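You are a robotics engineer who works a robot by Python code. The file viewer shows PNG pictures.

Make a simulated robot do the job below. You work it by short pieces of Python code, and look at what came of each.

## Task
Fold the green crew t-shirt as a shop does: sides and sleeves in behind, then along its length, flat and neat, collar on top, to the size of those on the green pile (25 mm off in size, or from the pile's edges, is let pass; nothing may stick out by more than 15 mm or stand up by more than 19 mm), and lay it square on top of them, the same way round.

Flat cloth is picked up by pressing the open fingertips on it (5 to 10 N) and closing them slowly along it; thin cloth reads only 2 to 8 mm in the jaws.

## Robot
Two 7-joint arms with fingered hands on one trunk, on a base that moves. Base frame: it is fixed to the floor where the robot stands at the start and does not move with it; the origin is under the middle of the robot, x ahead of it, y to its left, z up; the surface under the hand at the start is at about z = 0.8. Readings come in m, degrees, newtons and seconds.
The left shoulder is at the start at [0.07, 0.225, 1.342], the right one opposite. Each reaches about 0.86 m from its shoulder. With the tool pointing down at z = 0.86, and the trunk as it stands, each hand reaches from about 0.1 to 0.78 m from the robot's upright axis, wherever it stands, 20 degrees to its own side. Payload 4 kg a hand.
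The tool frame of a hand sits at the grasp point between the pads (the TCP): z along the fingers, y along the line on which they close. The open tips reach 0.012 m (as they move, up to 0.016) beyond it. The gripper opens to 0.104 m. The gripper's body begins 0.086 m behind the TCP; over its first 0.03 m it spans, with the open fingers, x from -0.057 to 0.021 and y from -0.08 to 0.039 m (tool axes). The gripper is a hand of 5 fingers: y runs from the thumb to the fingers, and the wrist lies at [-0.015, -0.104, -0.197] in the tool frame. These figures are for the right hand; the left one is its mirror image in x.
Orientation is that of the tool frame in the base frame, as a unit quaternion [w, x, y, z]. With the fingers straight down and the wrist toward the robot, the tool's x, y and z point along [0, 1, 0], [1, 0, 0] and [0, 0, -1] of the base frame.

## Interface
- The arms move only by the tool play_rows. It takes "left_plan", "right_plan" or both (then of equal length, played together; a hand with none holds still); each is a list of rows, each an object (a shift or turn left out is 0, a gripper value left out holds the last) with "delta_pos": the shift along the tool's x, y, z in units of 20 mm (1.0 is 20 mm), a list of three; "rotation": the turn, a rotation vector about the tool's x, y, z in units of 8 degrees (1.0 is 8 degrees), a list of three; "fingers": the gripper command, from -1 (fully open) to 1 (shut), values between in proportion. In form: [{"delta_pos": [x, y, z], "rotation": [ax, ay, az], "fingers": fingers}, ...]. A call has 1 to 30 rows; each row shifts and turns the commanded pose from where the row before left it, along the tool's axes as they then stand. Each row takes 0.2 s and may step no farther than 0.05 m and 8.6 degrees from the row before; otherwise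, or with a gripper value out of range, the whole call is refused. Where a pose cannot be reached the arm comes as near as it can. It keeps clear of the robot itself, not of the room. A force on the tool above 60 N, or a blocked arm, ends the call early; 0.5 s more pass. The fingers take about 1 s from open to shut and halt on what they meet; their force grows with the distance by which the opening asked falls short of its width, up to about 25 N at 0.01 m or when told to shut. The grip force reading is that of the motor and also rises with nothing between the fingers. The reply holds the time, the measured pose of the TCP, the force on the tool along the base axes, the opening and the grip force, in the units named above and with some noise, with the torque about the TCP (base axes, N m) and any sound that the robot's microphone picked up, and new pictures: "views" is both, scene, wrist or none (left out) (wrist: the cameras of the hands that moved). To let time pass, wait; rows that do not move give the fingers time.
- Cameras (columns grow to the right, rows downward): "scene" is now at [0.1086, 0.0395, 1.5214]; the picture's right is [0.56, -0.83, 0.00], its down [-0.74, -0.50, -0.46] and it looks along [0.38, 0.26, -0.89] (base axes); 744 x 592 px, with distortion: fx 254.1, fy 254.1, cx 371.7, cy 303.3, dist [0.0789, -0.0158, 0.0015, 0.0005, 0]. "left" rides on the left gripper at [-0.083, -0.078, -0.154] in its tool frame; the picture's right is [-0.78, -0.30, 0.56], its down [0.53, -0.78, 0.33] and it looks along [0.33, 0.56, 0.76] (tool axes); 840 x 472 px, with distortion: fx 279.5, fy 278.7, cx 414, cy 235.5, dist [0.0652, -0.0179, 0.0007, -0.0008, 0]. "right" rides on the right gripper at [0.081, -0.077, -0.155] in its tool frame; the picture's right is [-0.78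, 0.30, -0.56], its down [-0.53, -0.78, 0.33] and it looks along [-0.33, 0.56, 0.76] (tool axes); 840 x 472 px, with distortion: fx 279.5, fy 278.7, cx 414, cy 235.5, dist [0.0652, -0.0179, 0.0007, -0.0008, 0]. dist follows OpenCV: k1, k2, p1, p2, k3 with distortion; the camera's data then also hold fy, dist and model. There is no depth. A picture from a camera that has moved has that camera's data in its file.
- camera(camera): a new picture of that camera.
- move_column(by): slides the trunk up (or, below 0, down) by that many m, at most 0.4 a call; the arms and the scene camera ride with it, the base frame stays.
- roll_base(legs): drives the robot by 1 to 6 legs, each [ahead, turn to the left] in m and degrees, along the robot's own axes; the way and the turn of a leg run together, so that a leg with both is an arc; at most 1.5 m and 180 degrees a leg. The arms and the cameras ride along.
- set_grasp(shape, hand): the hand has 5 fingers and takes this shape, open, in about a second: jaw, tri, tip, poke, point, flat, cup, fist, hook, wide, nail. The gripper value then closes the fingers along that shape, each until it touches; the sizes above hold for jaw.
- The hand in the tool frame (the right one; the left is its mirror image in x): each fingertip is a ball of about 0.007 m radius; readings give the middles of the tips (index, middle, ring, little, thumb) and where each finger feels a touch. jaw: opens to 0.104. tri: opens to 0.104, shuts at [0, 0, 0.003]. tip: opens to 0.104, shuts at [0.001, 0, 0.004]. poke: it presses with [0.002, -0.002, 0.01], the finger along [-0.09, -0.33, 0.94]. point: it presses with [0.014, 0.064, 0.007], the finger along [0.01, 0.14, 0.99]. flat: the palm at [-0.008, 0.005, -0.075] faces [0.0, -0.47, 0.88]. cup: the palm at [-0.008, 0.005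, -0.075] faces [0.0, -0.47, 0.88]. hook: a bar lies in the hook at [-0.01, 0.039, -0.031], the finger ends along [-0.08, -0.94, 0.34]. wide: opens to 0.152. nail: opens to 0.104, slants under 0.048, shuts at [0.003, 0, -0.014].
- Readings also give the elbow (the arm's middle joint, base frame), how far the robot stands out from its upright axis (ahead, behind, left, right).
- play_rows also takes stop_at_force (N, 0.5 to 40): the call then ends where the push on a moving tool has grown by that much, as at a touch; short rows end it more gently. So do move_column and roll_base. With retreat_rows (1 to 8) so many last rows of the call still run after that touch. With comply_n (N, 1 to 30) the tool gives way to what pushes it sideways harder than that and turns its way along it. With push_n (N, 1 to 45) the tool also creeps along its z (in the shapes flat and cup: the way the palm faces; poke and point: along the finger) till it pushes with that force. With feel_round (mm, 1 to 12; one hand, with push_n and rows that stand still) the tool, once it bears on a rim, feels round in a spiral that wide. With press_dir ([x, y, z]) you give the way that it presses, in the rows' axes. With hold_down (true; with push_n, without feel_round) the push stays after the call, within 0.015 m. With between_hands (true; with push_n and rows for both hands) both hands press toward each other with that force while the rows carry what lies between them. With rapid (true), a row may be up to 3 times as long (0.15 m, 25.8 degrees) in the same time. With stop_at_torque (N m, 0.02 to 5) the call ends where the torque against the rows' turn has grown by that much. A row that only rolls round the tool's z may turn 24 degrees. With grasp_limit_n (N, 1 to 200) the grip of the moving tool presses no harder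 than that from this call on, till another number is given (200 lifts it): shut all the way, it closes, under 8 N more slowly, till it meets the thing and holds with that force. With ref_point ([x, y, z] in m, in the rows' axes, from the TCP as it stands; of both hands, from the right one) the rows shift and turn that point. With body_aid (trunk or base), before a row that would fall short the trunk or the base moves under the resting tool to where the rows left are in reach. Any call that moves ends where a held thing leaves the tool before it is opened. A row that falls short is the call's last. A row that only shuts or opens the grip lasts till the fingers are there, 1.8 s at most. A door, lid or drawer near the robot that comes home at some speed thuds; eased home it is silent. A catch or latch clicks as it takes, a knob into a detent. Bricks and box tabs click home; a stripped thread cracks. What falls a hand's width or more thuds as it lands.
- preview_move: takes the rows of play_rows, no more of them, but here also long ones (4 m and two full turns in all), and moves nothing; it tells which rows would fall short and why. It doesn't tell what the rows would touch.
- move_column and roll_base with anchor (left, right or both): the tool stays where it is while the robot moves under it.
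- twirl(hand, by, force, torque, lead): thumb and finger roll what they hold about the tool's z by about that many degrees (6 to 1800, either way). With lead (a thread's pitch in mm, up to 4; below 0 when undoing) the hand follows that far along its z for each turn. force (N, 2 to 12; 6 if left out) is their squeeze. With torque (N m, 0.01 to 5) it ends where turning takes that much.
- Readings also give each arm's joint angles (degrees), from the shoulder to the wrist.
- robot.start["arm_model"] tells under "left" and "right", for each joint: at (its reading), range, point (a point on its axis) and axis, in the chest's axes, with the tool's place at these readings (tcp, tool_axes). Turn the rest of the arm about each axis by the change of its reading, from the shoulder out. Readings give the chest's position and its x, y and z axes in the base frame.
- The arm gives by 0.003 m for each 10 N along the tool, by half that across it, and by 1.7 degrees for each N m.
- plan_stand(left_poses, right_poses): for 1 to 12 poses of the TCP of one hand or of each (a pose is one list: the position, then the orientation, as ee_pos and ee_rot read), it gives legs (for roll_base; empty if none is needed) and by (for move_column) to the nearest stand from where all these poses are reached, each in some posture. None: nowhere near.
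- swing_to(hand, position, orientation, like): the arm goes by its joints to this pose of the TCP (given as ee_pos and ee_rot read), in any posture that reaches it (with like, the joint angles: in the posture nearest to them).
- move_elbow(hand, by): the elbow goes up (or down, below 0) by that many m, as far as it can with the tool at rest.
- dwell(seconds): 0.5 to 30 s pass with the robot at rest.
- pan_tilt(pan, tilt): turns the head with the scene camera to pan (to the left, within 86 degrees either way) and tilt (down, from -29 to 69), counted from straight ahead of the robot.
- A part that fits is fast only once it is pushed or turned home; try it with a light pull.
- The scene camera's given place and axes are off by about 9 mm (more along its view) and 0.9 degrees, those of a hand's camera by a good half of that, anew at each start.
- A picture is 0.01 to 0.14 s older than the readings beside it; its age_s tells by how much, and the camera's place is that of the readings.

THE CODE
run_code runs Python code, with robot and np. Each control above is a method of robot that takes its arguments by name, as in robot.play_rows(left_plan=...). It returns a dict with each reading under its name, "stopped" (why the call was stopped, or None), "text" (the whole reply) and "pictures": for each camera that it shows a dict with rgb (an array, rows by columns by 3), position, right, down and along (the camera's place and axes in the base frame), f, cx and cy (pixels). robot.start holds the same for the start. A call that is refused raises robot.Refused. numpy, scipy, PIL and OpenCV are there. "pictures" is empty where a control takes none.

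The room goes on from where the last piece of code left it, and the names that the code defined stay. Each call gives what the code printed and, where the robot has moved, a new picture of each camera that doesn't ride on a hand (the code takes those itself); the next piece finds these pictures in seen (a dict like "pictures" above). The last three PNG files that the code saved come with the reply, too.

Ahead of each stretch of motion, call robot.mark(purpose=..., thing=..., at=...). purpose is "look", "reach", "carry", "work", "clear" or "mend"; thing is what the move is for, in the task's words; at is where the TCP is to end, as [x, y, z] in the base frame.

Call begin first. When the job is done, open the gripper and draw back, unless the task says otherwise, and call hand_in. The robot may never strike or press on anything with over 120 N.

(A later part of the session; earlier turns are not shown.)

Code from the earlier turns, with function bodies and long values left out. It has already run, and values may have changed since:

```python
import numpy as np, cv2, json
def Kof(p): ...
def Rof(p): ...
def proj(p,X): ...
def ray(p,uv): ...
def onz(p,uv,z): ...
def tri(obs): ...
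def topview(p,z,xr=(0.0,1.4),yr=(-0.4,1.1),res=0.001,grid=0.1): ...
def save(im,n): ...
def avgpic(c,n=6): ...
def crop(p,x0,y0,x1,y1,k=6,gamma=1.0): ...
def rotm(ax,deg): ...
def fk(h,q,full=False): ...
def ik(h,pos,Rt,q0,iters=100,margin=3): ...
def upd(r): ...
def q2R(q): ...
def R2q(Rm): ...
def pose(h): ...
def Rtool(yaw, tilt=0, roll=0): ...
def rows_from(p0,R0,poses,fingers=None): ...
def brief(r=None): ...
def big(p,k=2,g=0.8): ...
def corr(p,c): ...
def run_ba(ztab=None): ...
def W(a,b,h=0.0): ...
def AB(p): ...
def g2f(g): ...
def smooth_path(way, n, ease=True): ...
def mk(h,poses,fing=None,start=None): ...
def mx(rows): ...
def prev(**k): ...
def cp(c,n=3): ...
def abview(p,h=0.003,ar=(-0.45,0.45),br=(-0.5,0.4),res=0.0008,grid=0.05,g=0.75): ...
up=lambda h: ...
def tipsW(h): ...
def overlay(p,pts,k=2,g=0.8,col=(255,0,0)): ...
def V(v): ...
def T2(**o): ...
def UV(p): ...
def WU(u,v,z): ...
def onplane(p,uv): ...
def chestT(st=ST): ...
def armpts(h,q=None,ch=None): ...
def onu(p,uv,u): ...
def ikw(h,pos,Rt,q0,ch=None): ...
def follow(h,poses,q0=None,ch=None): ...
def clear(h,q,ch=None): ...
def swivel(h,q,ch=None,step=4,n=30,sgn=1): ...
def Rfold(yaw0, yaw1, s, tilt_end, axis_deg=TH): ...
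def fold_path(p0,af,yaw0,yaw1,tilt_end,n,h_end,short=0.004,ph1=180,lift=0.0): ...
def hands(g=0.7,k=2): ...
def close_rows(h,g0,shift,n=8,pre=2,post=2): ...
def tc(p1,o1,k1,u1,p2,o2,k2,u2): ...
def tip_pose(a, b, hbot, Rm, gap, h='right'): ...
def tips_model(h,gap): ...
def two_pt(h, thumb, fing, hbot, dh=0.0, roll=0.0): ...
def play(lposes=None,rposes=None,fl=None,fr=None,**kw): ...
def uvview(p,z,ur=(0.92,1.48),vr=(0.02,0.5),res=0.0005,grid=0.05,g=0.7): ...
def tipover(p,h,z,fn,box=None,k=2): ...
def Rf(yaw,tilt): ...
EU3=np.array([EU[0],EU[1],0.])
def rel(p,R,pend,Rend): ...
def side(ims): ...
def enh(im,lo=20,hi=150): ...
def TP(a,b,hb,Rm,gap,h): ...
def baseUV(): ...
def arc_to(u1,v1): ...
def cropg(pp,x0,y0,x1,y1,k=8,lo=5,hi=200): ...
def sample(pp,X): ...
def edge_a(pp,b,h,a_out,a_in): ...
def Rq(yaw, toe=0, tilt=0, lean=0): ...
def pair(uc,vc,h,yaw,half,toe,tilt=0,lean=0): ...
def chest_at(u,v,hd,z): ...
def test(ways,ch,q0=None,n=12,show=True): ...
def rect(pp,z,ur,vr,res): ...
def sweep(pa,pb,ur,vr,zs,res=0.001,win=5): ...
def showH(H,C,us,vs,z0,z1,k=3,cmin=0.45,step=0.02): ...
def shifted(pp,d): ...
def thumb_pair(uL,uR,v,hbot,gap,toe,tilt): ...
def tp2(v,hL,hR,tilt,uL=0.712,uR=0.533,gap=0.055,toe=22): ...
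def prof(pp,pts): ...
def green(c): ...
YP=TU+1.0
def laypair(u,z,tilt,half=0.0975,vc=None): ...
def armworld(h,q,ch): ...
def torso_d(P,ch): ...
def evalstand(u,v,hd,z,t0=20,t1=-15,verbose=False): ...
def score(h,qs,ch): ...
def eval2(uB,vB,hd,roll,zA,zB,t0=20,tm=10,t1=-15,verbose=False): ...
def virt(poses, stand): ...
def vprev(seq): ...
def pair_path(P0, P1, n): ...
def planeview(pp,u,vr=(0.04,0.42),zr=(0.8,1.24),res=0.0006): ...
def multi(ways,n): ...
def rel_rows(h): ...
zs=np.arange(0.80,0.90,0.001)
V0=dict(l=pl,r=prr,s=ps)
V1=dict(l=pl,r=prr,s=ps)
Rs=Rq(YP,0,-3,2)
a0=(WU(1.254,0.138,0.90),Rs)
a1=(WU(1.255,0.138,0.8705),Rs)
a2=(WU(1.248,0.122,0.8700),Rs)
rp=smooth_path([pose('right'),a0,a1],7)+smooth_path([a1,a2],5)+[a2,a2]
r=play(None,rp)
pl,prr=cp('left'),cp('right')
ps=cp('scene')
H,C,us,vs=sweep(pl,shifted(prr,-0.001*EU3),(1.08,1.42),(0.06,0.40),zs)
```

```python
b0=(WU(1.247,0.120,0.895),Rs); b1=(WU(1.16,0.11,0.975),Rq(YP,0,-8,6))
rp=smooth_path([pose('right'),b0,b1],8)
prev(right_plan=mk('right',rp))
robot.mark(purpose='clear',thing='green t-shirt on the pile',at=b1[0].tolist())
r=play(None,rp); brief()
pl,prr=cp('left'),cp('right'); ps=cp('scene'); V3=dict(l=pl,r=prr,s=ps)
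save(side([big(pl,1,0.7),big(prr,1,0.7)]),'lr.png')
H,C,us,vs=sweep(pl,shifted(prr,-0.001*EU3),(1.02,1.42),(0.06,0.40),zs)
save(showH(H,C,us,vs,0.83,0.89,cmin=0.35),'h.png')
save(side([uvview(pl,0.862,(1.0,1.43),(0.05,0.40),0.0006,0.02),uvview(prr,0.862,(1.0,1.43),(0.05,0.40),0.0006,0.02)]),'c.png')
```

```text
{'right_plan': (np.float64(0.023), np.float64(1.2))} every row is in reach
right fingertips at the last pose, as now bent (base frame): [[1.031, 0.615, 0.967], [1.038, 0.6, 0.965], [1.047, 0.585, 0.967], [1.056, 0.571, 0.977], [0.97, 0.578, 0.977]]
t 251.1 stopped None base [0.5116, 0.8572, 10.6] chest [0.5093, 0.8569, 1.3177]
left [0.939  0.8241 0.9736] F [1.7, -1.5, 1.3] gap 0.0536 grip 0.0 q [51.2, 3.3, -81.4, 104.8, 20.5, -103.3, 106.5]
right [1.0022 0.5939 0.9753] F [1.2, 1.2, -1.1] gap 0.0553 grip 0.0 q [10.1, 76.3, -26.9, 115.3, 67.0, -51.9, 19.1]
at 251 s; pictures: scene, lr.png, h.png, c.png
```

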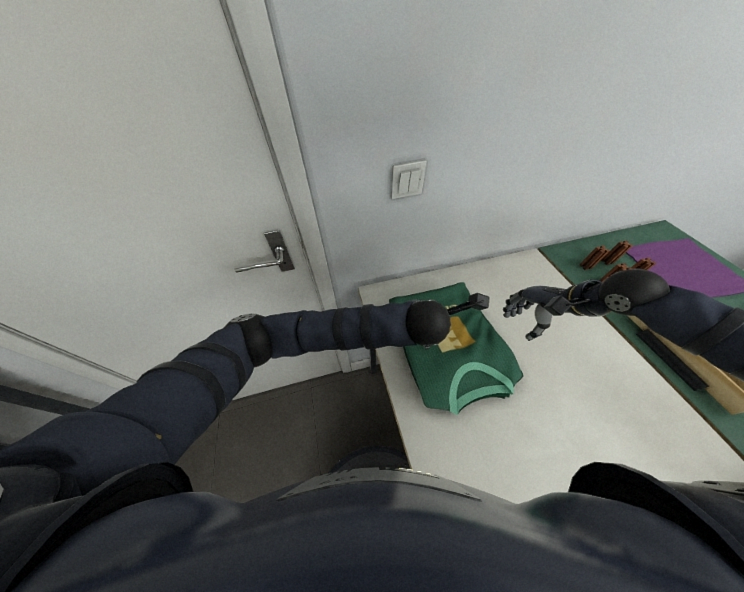

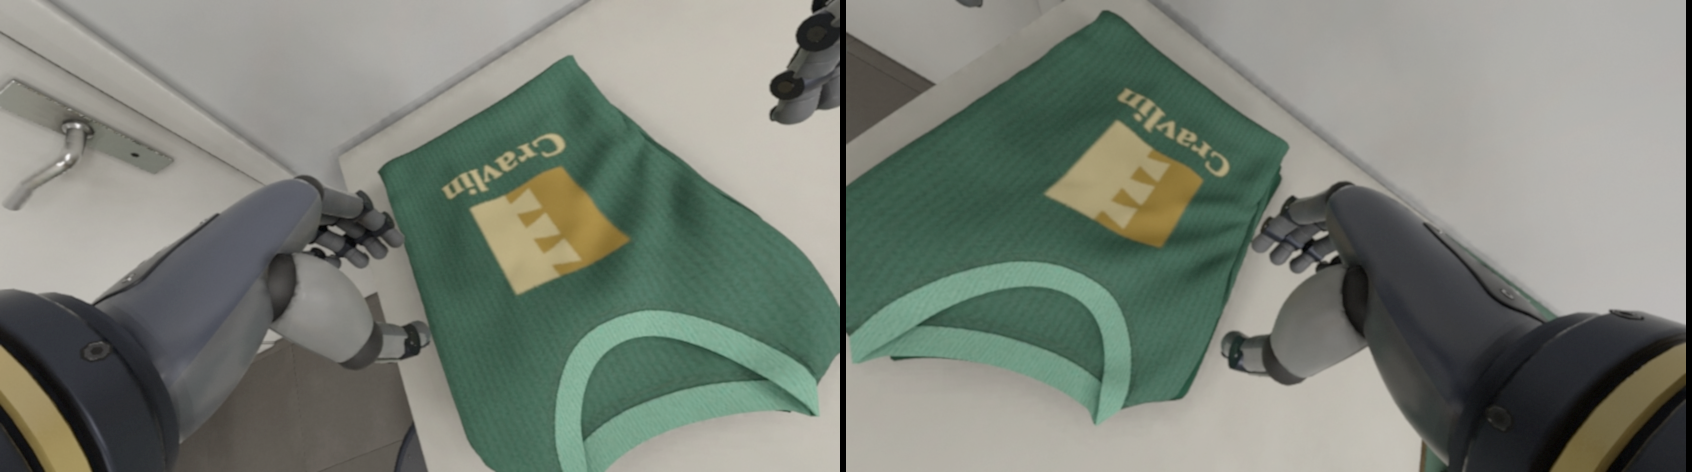

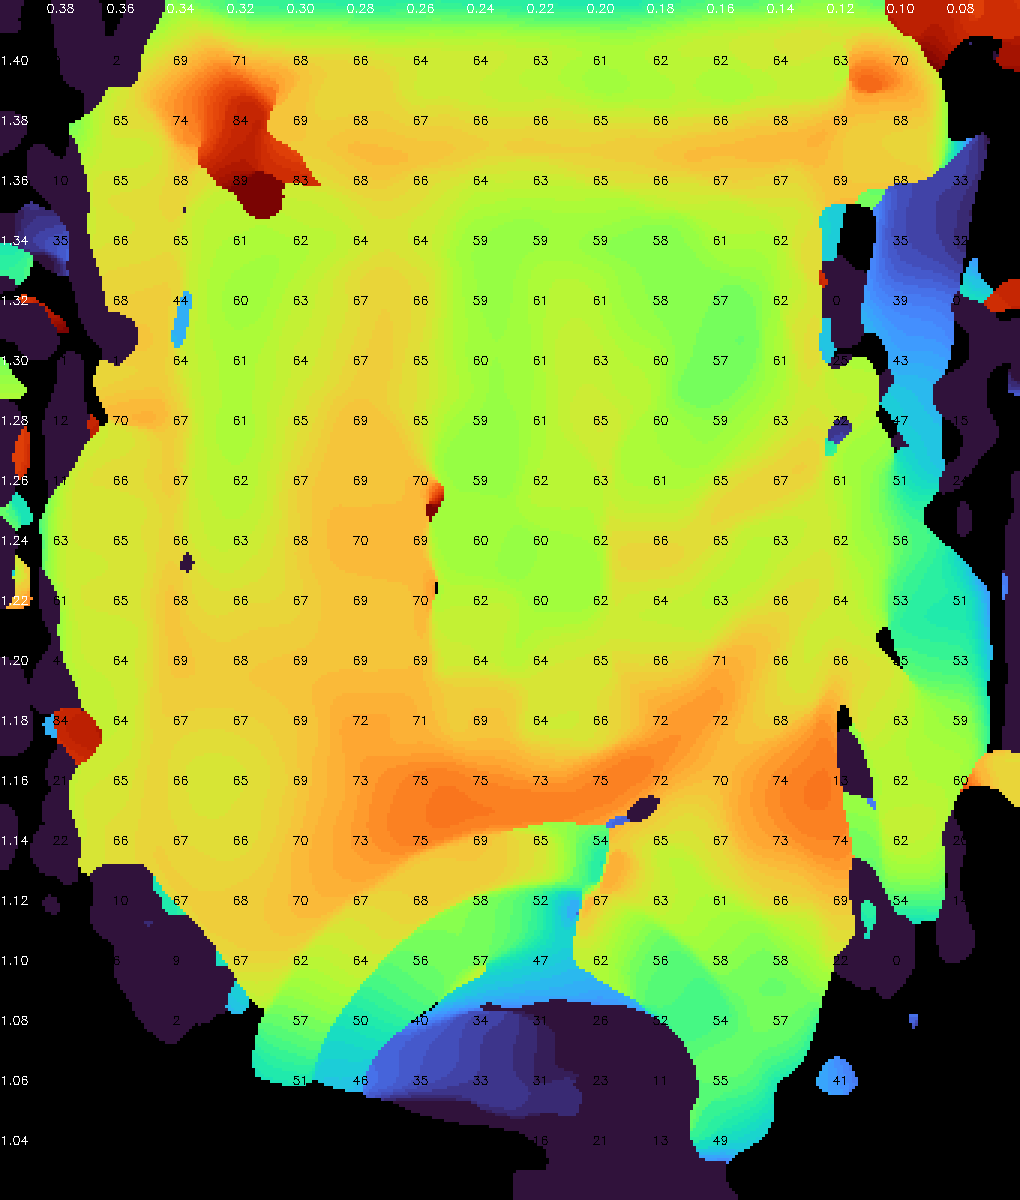

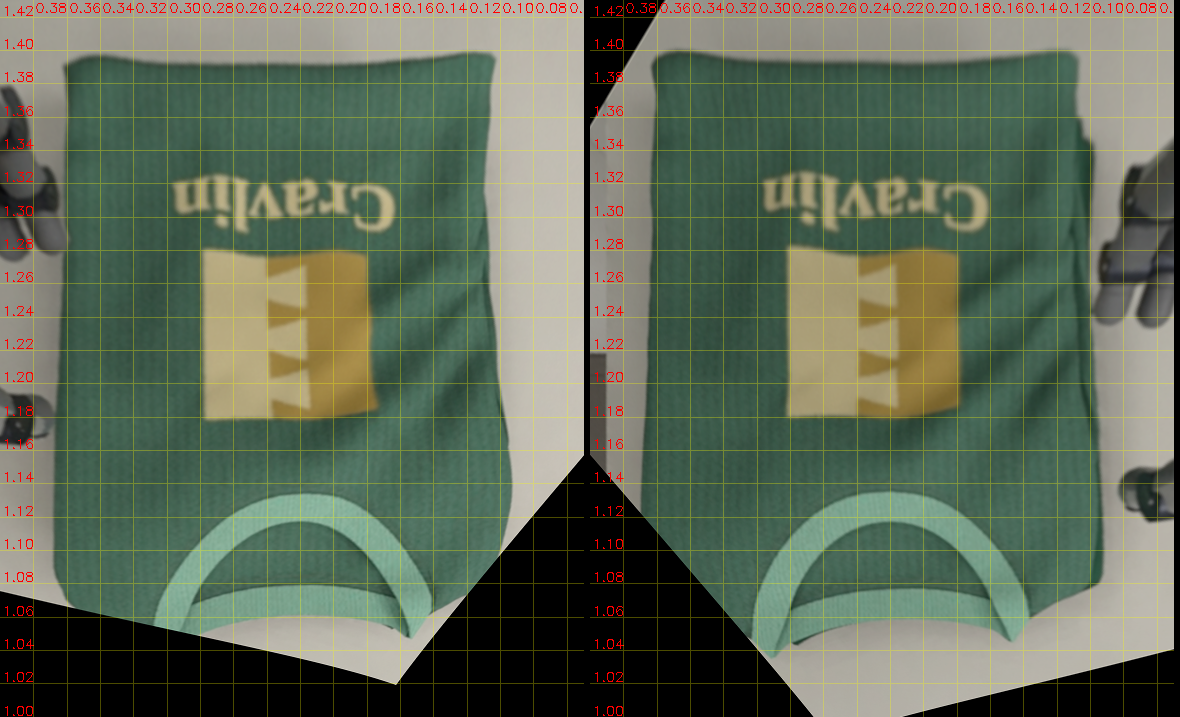

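```python
Rt=Rq(YP+85,0,0,0)
c0=(WU(1.146,0.179,0.905),Rt); c1=(WU(1.146,0.181,0.8705),Rt); c2=(WU(1.137,0.181,0.870),Rt)
rp=smooth_path([pose('right'),c0],13)+smooth_path([c0,c1],4)+smooth_path([c1,c2],3)+[c2,c2]
fr=list(np.linspace(g2f(0.055),g2f(0.092),10))+[g2f(0.092)]*(len(rp)-10)
prev(right_plan=mk('right',rp,fr))
T=c1[0]+tips_model('right',0.092)@Rt.T
print([np.round(UV(t),3) for t in T],T[:,2])
save(cropg(prr,0,60,480,440,2,15,130),'b.png')
```

```text
{'right_plan': (np.float64(0.01), np.float64(8.3))} every row is in reach
right fingertips at the last pose, as now bent (base frame): [[0.934, 0.678, 0.866], [0.95, 0.684, 0.866], [0.965, 0.692, 0.87], [0.979, 0.698, 0.882], [0.965, 0.614, 0.867]]
[array([1.144, 0.234, 0.866]), array([1.16 , 0.233, 0.866]), array([1.177, 0.232, 0.87 ]), array([1.193, 0.233, 0.883]), array([1.142, 0.128, 0.868])] [0.8665 0.8662 0.8705 0.8825 0.8681]
at 251 s; pictures: scene, b.png
```

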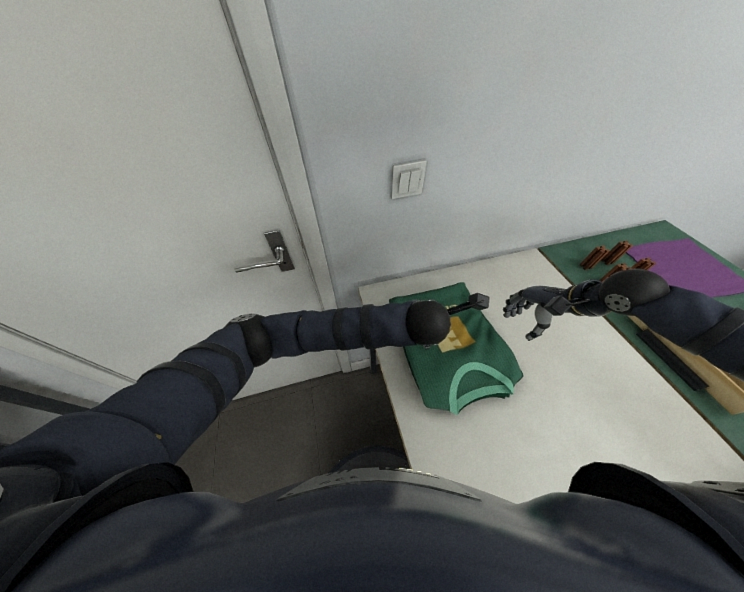

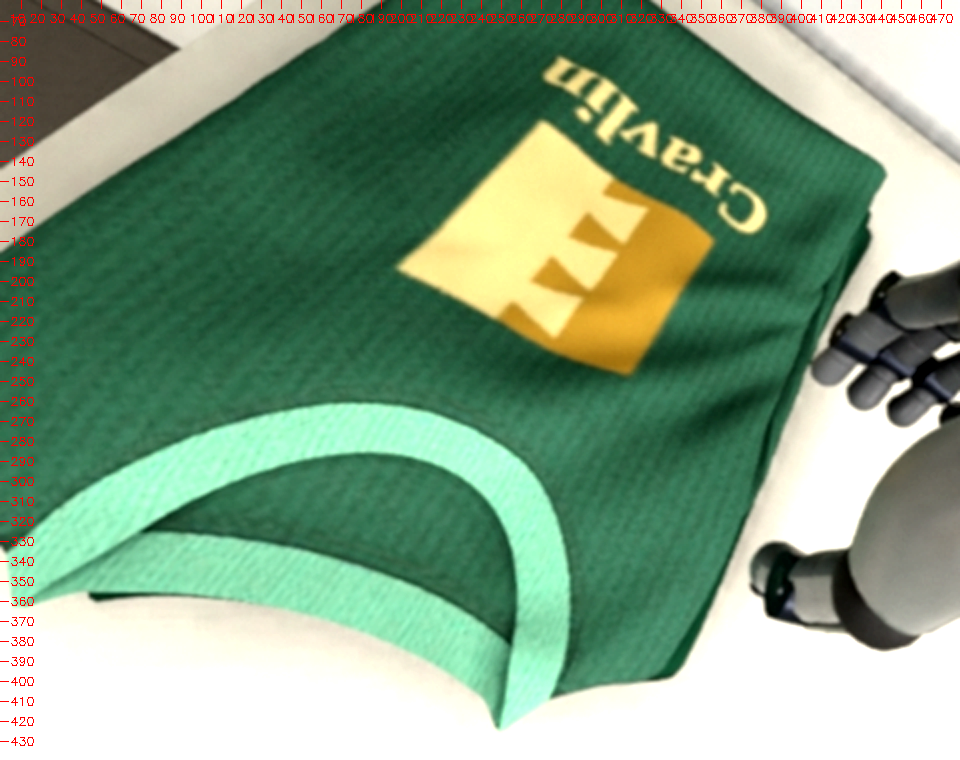

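```python
rp=smooth_path([pose('right'),c0],13)+smooth_path([c0,c1],5)+[c1,c1]
fr=list(np.linspace(g2f(0.055),g2f(0.092),10))+[g2f(0.092)]*(len(rp)-10)
robot.mark(purpose='work',thing='pat the chest of the green t-shirt flat',at=c2[0].tolist())
r=play(None,rp,None,fr); brief(); print(r['text'][380:1300])
pl,prr=cp('left'),cp('right'); ps=cp('scene'); V4=dict(l=pl,r=prr,s=ps)
save(side([big(pl,1,0.7),big(prr,1,0.7)]),'lr.png')
save(side([uvview(V3['l'],0.862,(1.0,1.43),(0.05,0.40),0.0006,0.02),uvview(pl,0.862,(1.0,1.43),(0.05,0.40),0.0006,0.02)]),'c.png')
```

```text
t 255.2 stopped None base [0.5116, 0.8572, 10.6] chest [0.5096, 0.857, 1.3177]
left [0.9393 0.8242 0.9735] F [2.0, -1.4, 1.4] gap 0.0536 grip 0.1 q [51.3, 3.3, -81.4, 104.8, 20.5, -103.3, 106.5]
right [0.9607 0.6515 0.871 ] F [2.6, 3.5, -1.8] gap 0.0913 grip 0.1 q [20.7, 54.3, -38.2, 91.8, 93.4, -74.6, -86.3]
.0127], [0.0002, -0.0359, 0.0033]]
left_joint angles: [51.3, 3.3, -81.4, 104.8, 20.5, -103.3, 106.5]
left_elbow: [0.794, 1.136, 1.113]
right_ee_pos: [0.9607, 0.6515, 0.871]
right_ee_rot: [0.0, -0.183, 0.983, -0.001]
right_wrist_force: [2.6, 3.5, -1.8]
right_mean force: [2.6, 3.43, -1.79]
right_ft_torque: [-0.15, 0.56, 0.05]
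right_finger_gap: 0.0913
right_gripper_force: 0.1
right_shape: jaw
right_fingertips: [[0.0064, 0.0532, 0.004], [-0.011, 0.0526, 0.0046], [-0.0273, 0.0537, 0.0001], [-0.0421, 0.0526, -0.0178], [0.0006, -0.054, 0.0024]]
right_joint angles: [20.7, 54.3, -38.2, 91.8, 93.4, -74.6, -86.3]
right_elbow: [0.75, 0.407, 1.134]
right joints allow a turn about the tool's z of: [210.0, -130.0]
trunk travel left (down, up): [-0.813, 0.127]
robot x, y, heading: [0.5116, 0.8572, 10.6]
stands out: [0.49, 0.27, 0.31, 0.56]
chest position: [0.5096, 0.857, 1.3177]
chest axes: [[0.9841, 0.1774, 0.0], [-0.1774
at 255 s; pictures: scene, lr.png, c.png
```

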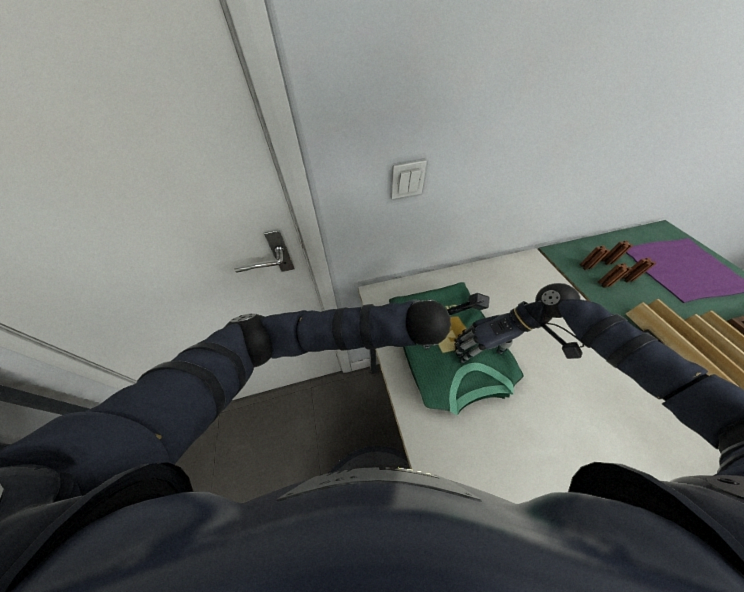

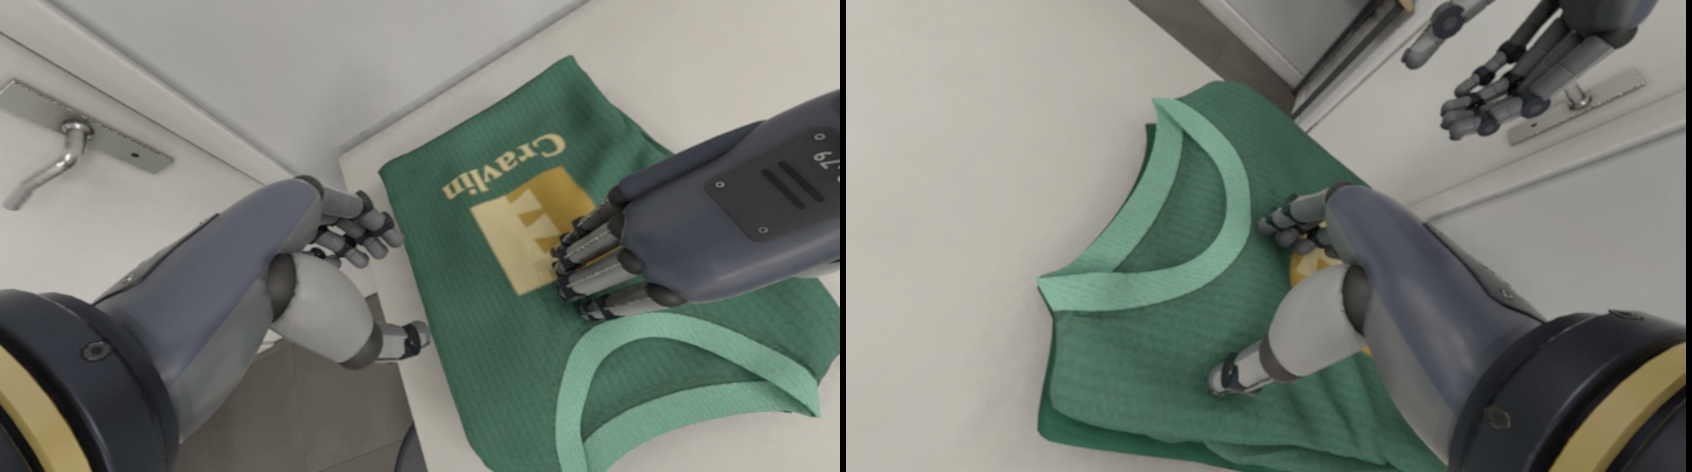

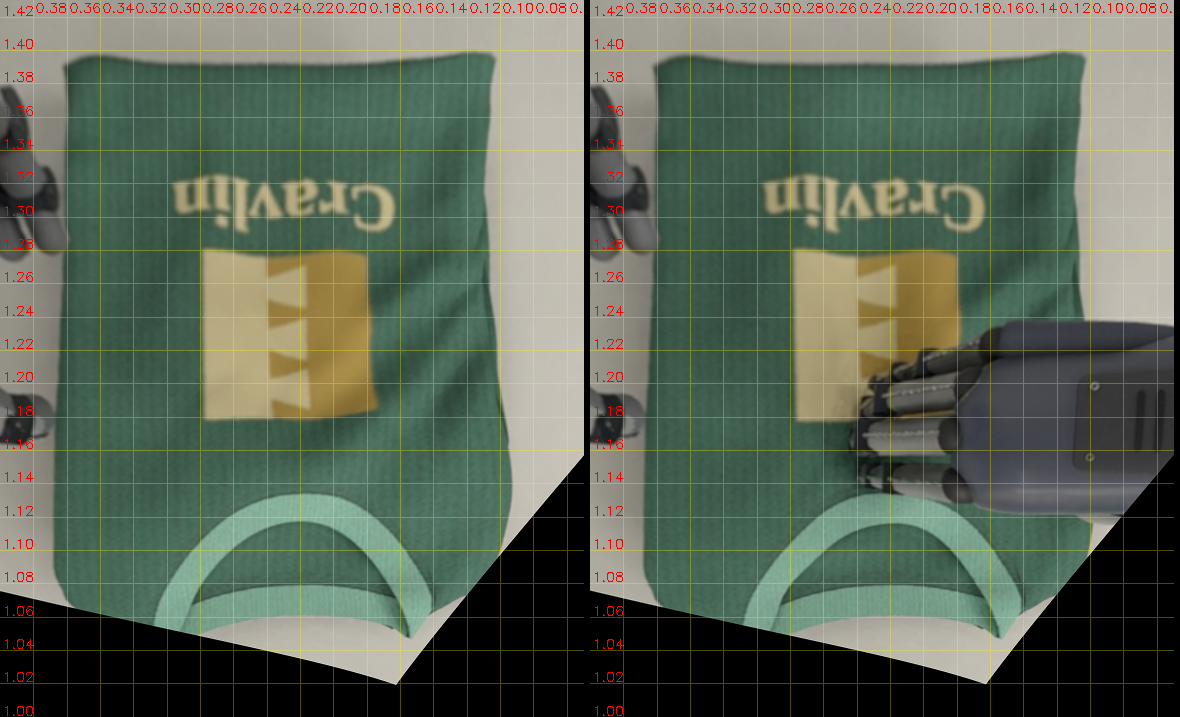

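```python
c1b=(WU(1.145,0.181,0.866),Rt); c2=(WU(1.136,0.181,0.8655),Rt)
rp=smooth_path([pose('right'),c1b],2)+smooth_path([c1b,c2],3)+[c2,c2]
r=play(None,rp); brief(); print(r['text'][480:900])
pl,prr=cp('left'),cp('right'); ps=cp('scene'); V5=dict(l=pl,r=prr,s=ps)
save(big(prr,2,0.7),'r.png')
save(side([uvview(V3['l'],0.862,(1.0,1.43),(0.05,0.40),0.0006,0.02),uvview(pl,0.862,(1.0,1.43),(0.05,0.40),0.0006,0.02)]),'c.png')
```

```text
t 257.1 stopped None base [0.5116, 0.8572, 10.6] chest [0.5097, 0.8571, 1.3177]
left [0.9394 0.8242 0.9734] F [1.7, -1.3, 1.3] gap 0.0536 grip 0.1 q [51.3, 3.3, -81.4, 104.8, 20.5, -103.3, 106.5]
right [0.9509 0.6476 0.8653] F [4.1, 3.9, -1.6] gap 0.0894 grip 0.0 q [18.7, 55.3, -38.0, 93.0, 93.6, -73.2, -86.8]
left_elbow: [0.794, 1.136, 1.113]
right_ee_pos: [0.9509, 0.6476, 0.8653]
right_ee_rot: [0.0, -0.182, 0.983, -0.001]
right_wrist_force: [4.1, 3.9, -1.6]
right_mean force: [4.23, 4.22, -1.52]
right_ft_torque: [-0.1, 0.53, 0.1]
right_finger_gap: 0.0894
right_gripper_force: 0.0
right_shape: jaw
right_fingertips: [[0.0054, 0.0537, 0.0039], [-0.011, 0.0526, 0.0046], [-0.0273, 0.0537, 0.0001], [-0.0421, 0.0526, -0.0178], [0
at 257 s; pictures: scene, r.png, c.png
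```

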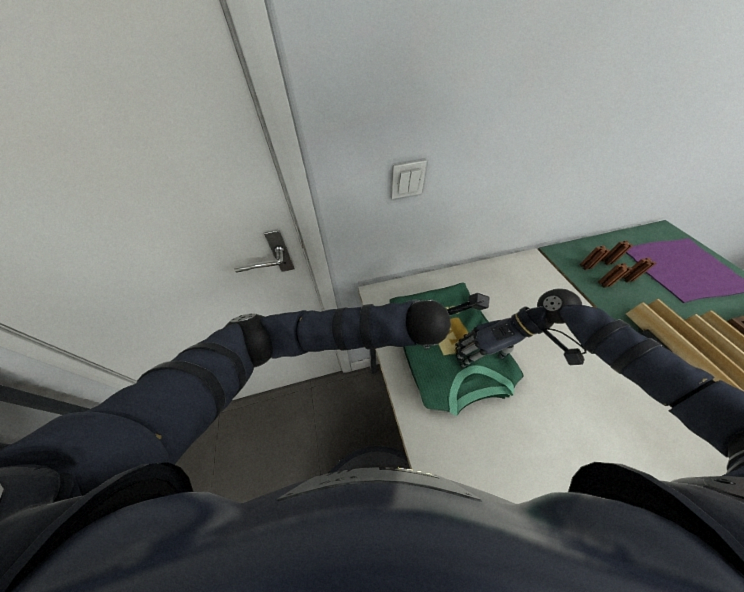

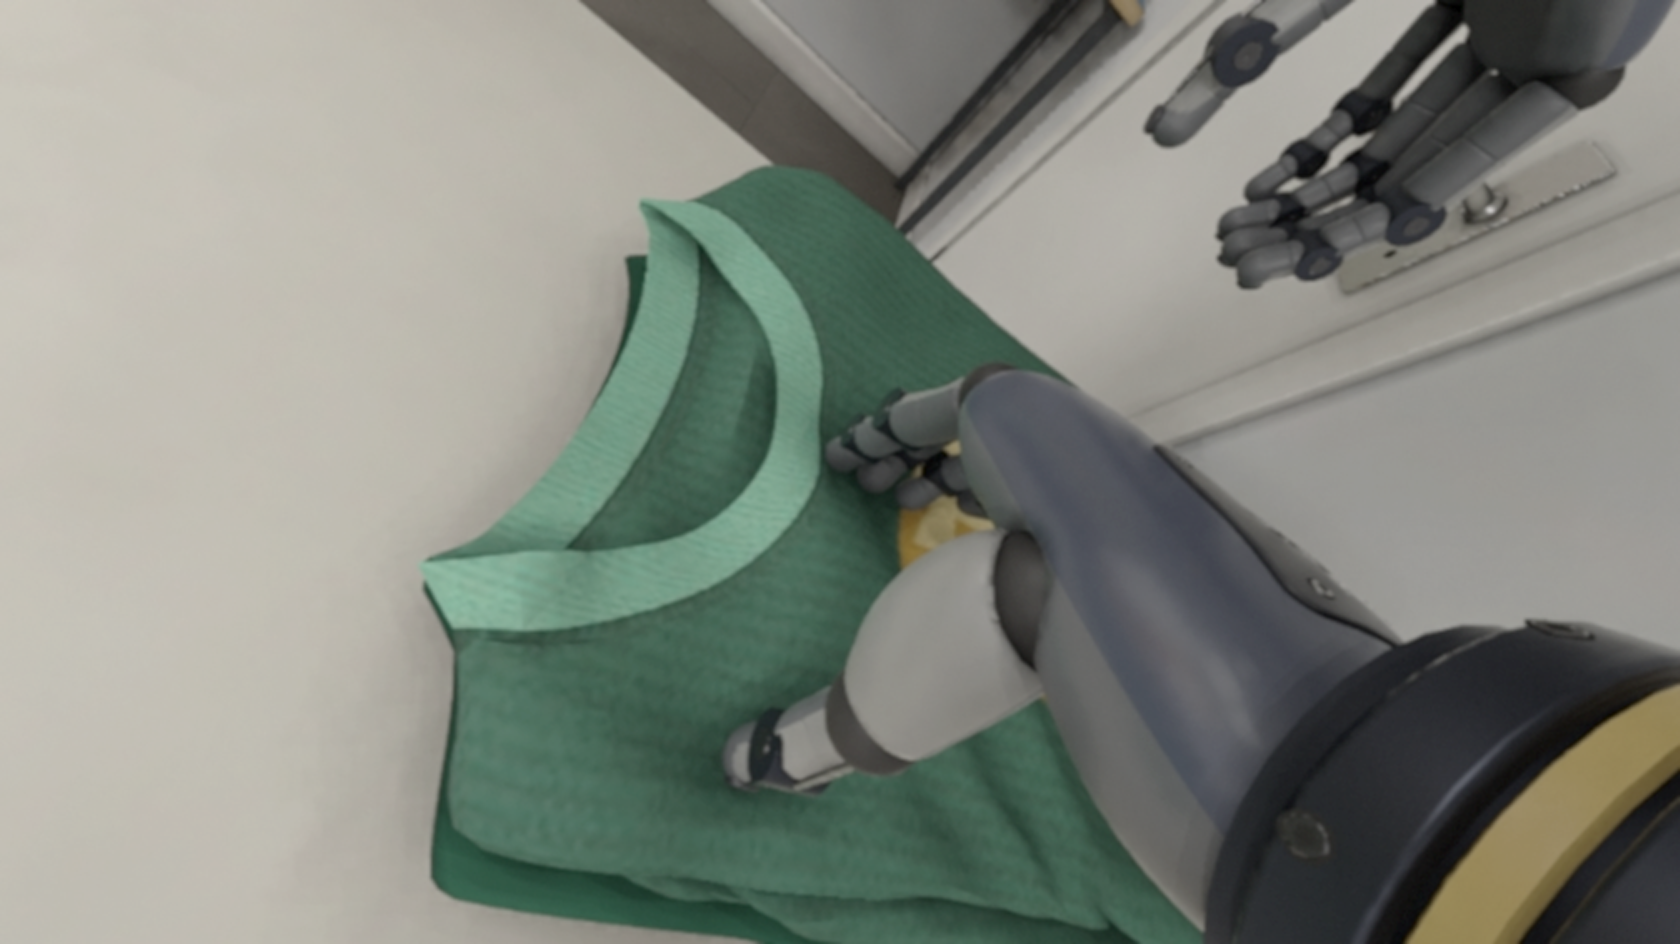

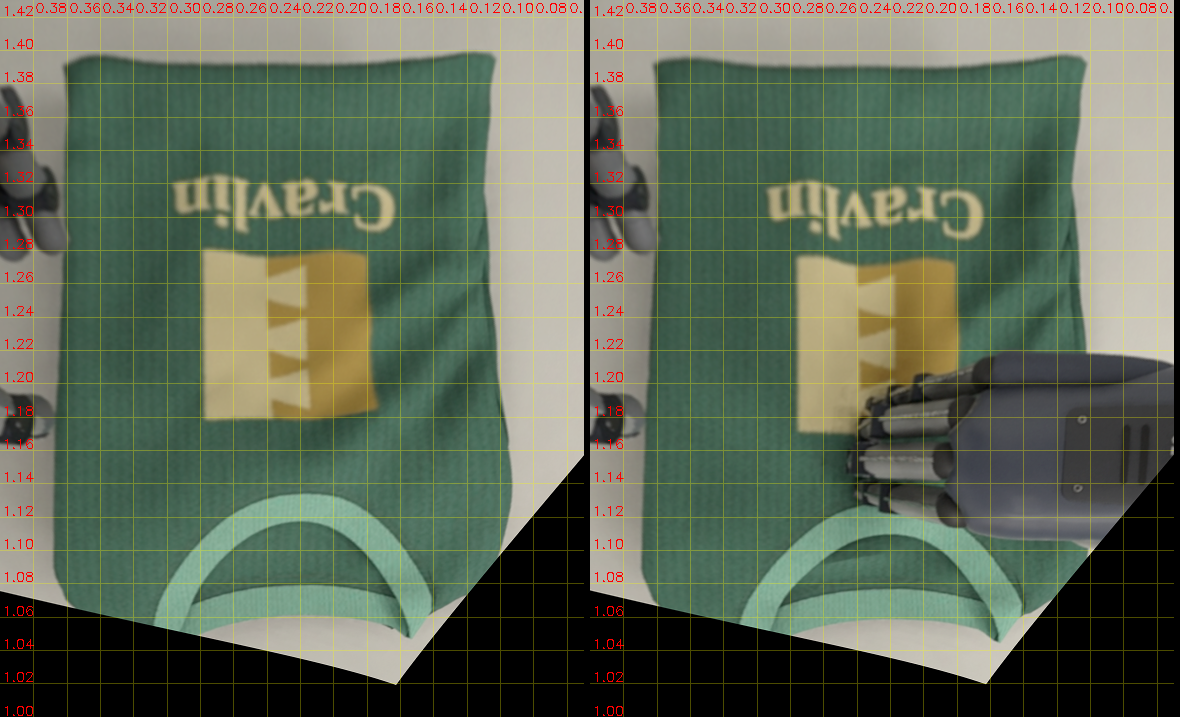

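```python
d0=(WU(1.137,0.180,0.895),Rt); d1=(WU(1.175,0.10,0.975),Rq(YP+5,0,-8,6))
rp=smooth_path([pose('right'),d0],3)+smooth_path([d0,d1],13)
prev(right_plan=mk('right',rp))
robot.mark(purpose='clear',thing='green t-shirt on the pile',at=d1[0].tolist())
r=play(None,rp); brief()
pl,prr=cp('left'),cp('right'); ps=cp('scene'); V6=dict(l=pl,r=prr,s=ps)
save(side([big(pl,1,0.7),big(prr,1,0.7)]),'lr.png')
H,C,us,vs=sweep(pl,shifted(prr,-0.001*EU3),(1.02,1.42),(0.06,0.40),zs)
save(showH(H,C,us,vs,0.83,0.89,cmin=0.35),'h.png')
save(side([uvview(pl,0.862,(1.0,1.43),(0.05,0.40),0.0006,0.02),uvview(prr,0.862,(1.0,1.43),(0.05,0.40),0.0006,0.02)]),'c.png')
```

```text
{'right_plan': (np.float64(0.012), np.float64(7.8))} every row is in reach
right fingertips at the last pose, as now bent (base frame): [[1.062, 0.622, 0.963], [1.07, 0.609, 0.961], [1.08, 0.594, 0.964], [1.09, 0.581, 0.979], [0.975, 0.563, 0.979]]
t 260.8 stopped None base [0.5116, 0.8572, 10.6] chest [0.5096, 0.8569, 1.3173]
left [0.9393 0.8241 0.9735] F [1.8, -1.4, 0.8] gap 0.0536 grip 0.1 q [51.3, 3.2, -81.3, 104.8, 20.5, -103.3, 106.5]
right [1.021  0.5902 0.9739] F [0.5, 2.0, -2.2] gap 0.0933 grip 0.1 q [15.5, 73.1, -28.9, 109.4, 73.1, -54.3, 7.0]
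at 261 s; pictures: scene, lr.png, h.png, c.png
```

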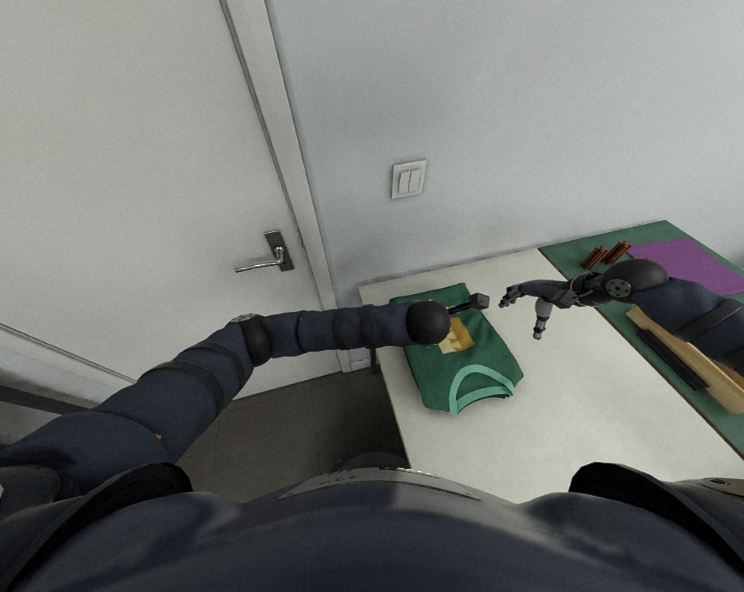

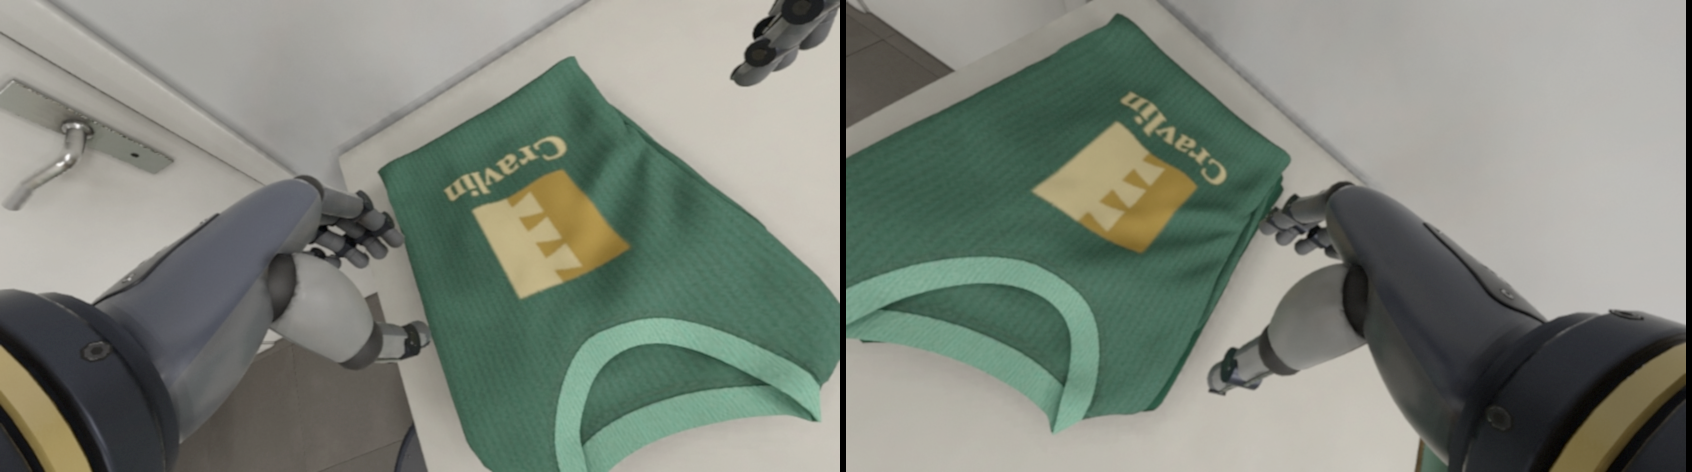

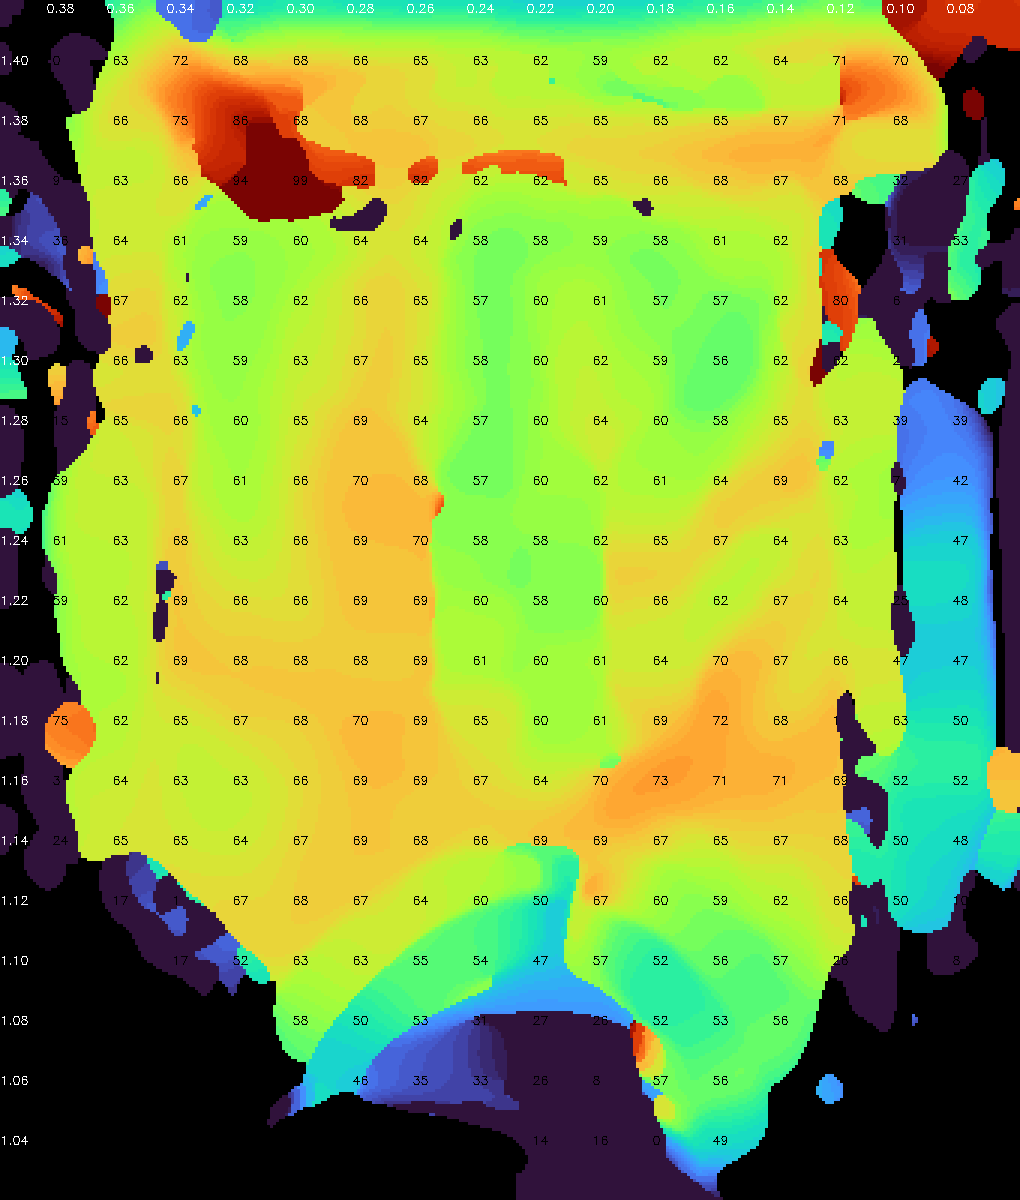

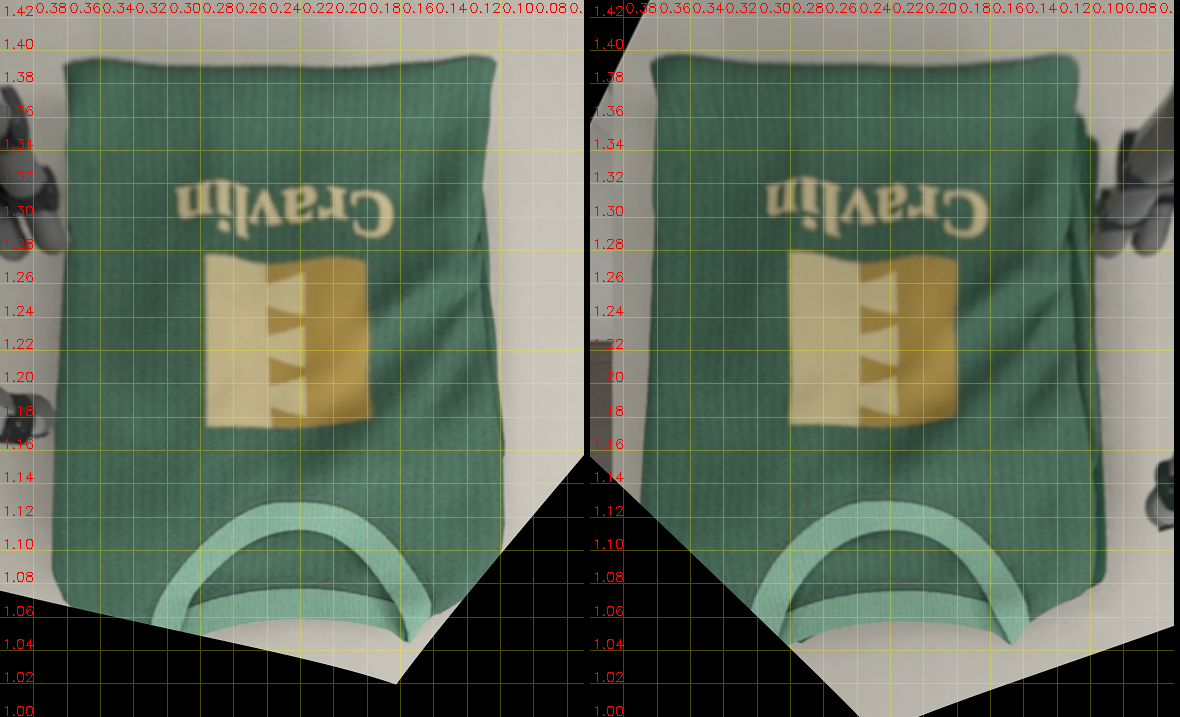

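```python
def corner(p,x,y,w=4):
    g=cv2.cvtColor(np.clip(np.array(p['rgb']),0,255).astype(np.uint8),cv2.COLOR_RGB2GRAY)
    c=cv2.cornerSubPix(g,np.array([[[x,y]]],np.float32),(w,w),(-1,-1),(3,40,0.01)); return c[0,0]
ps=cp('scene',6)
save(cropg(ps,380,270,540,430,7,10,200),'a.png')
save(cropg(pl,440,120,660,320,5,10,200),'b.png')
save(cropg(prr,170,80,400,270,5,10,200),'c.png')
```

```text
at 261 s; pictures: a.png, b.png, c.png
```

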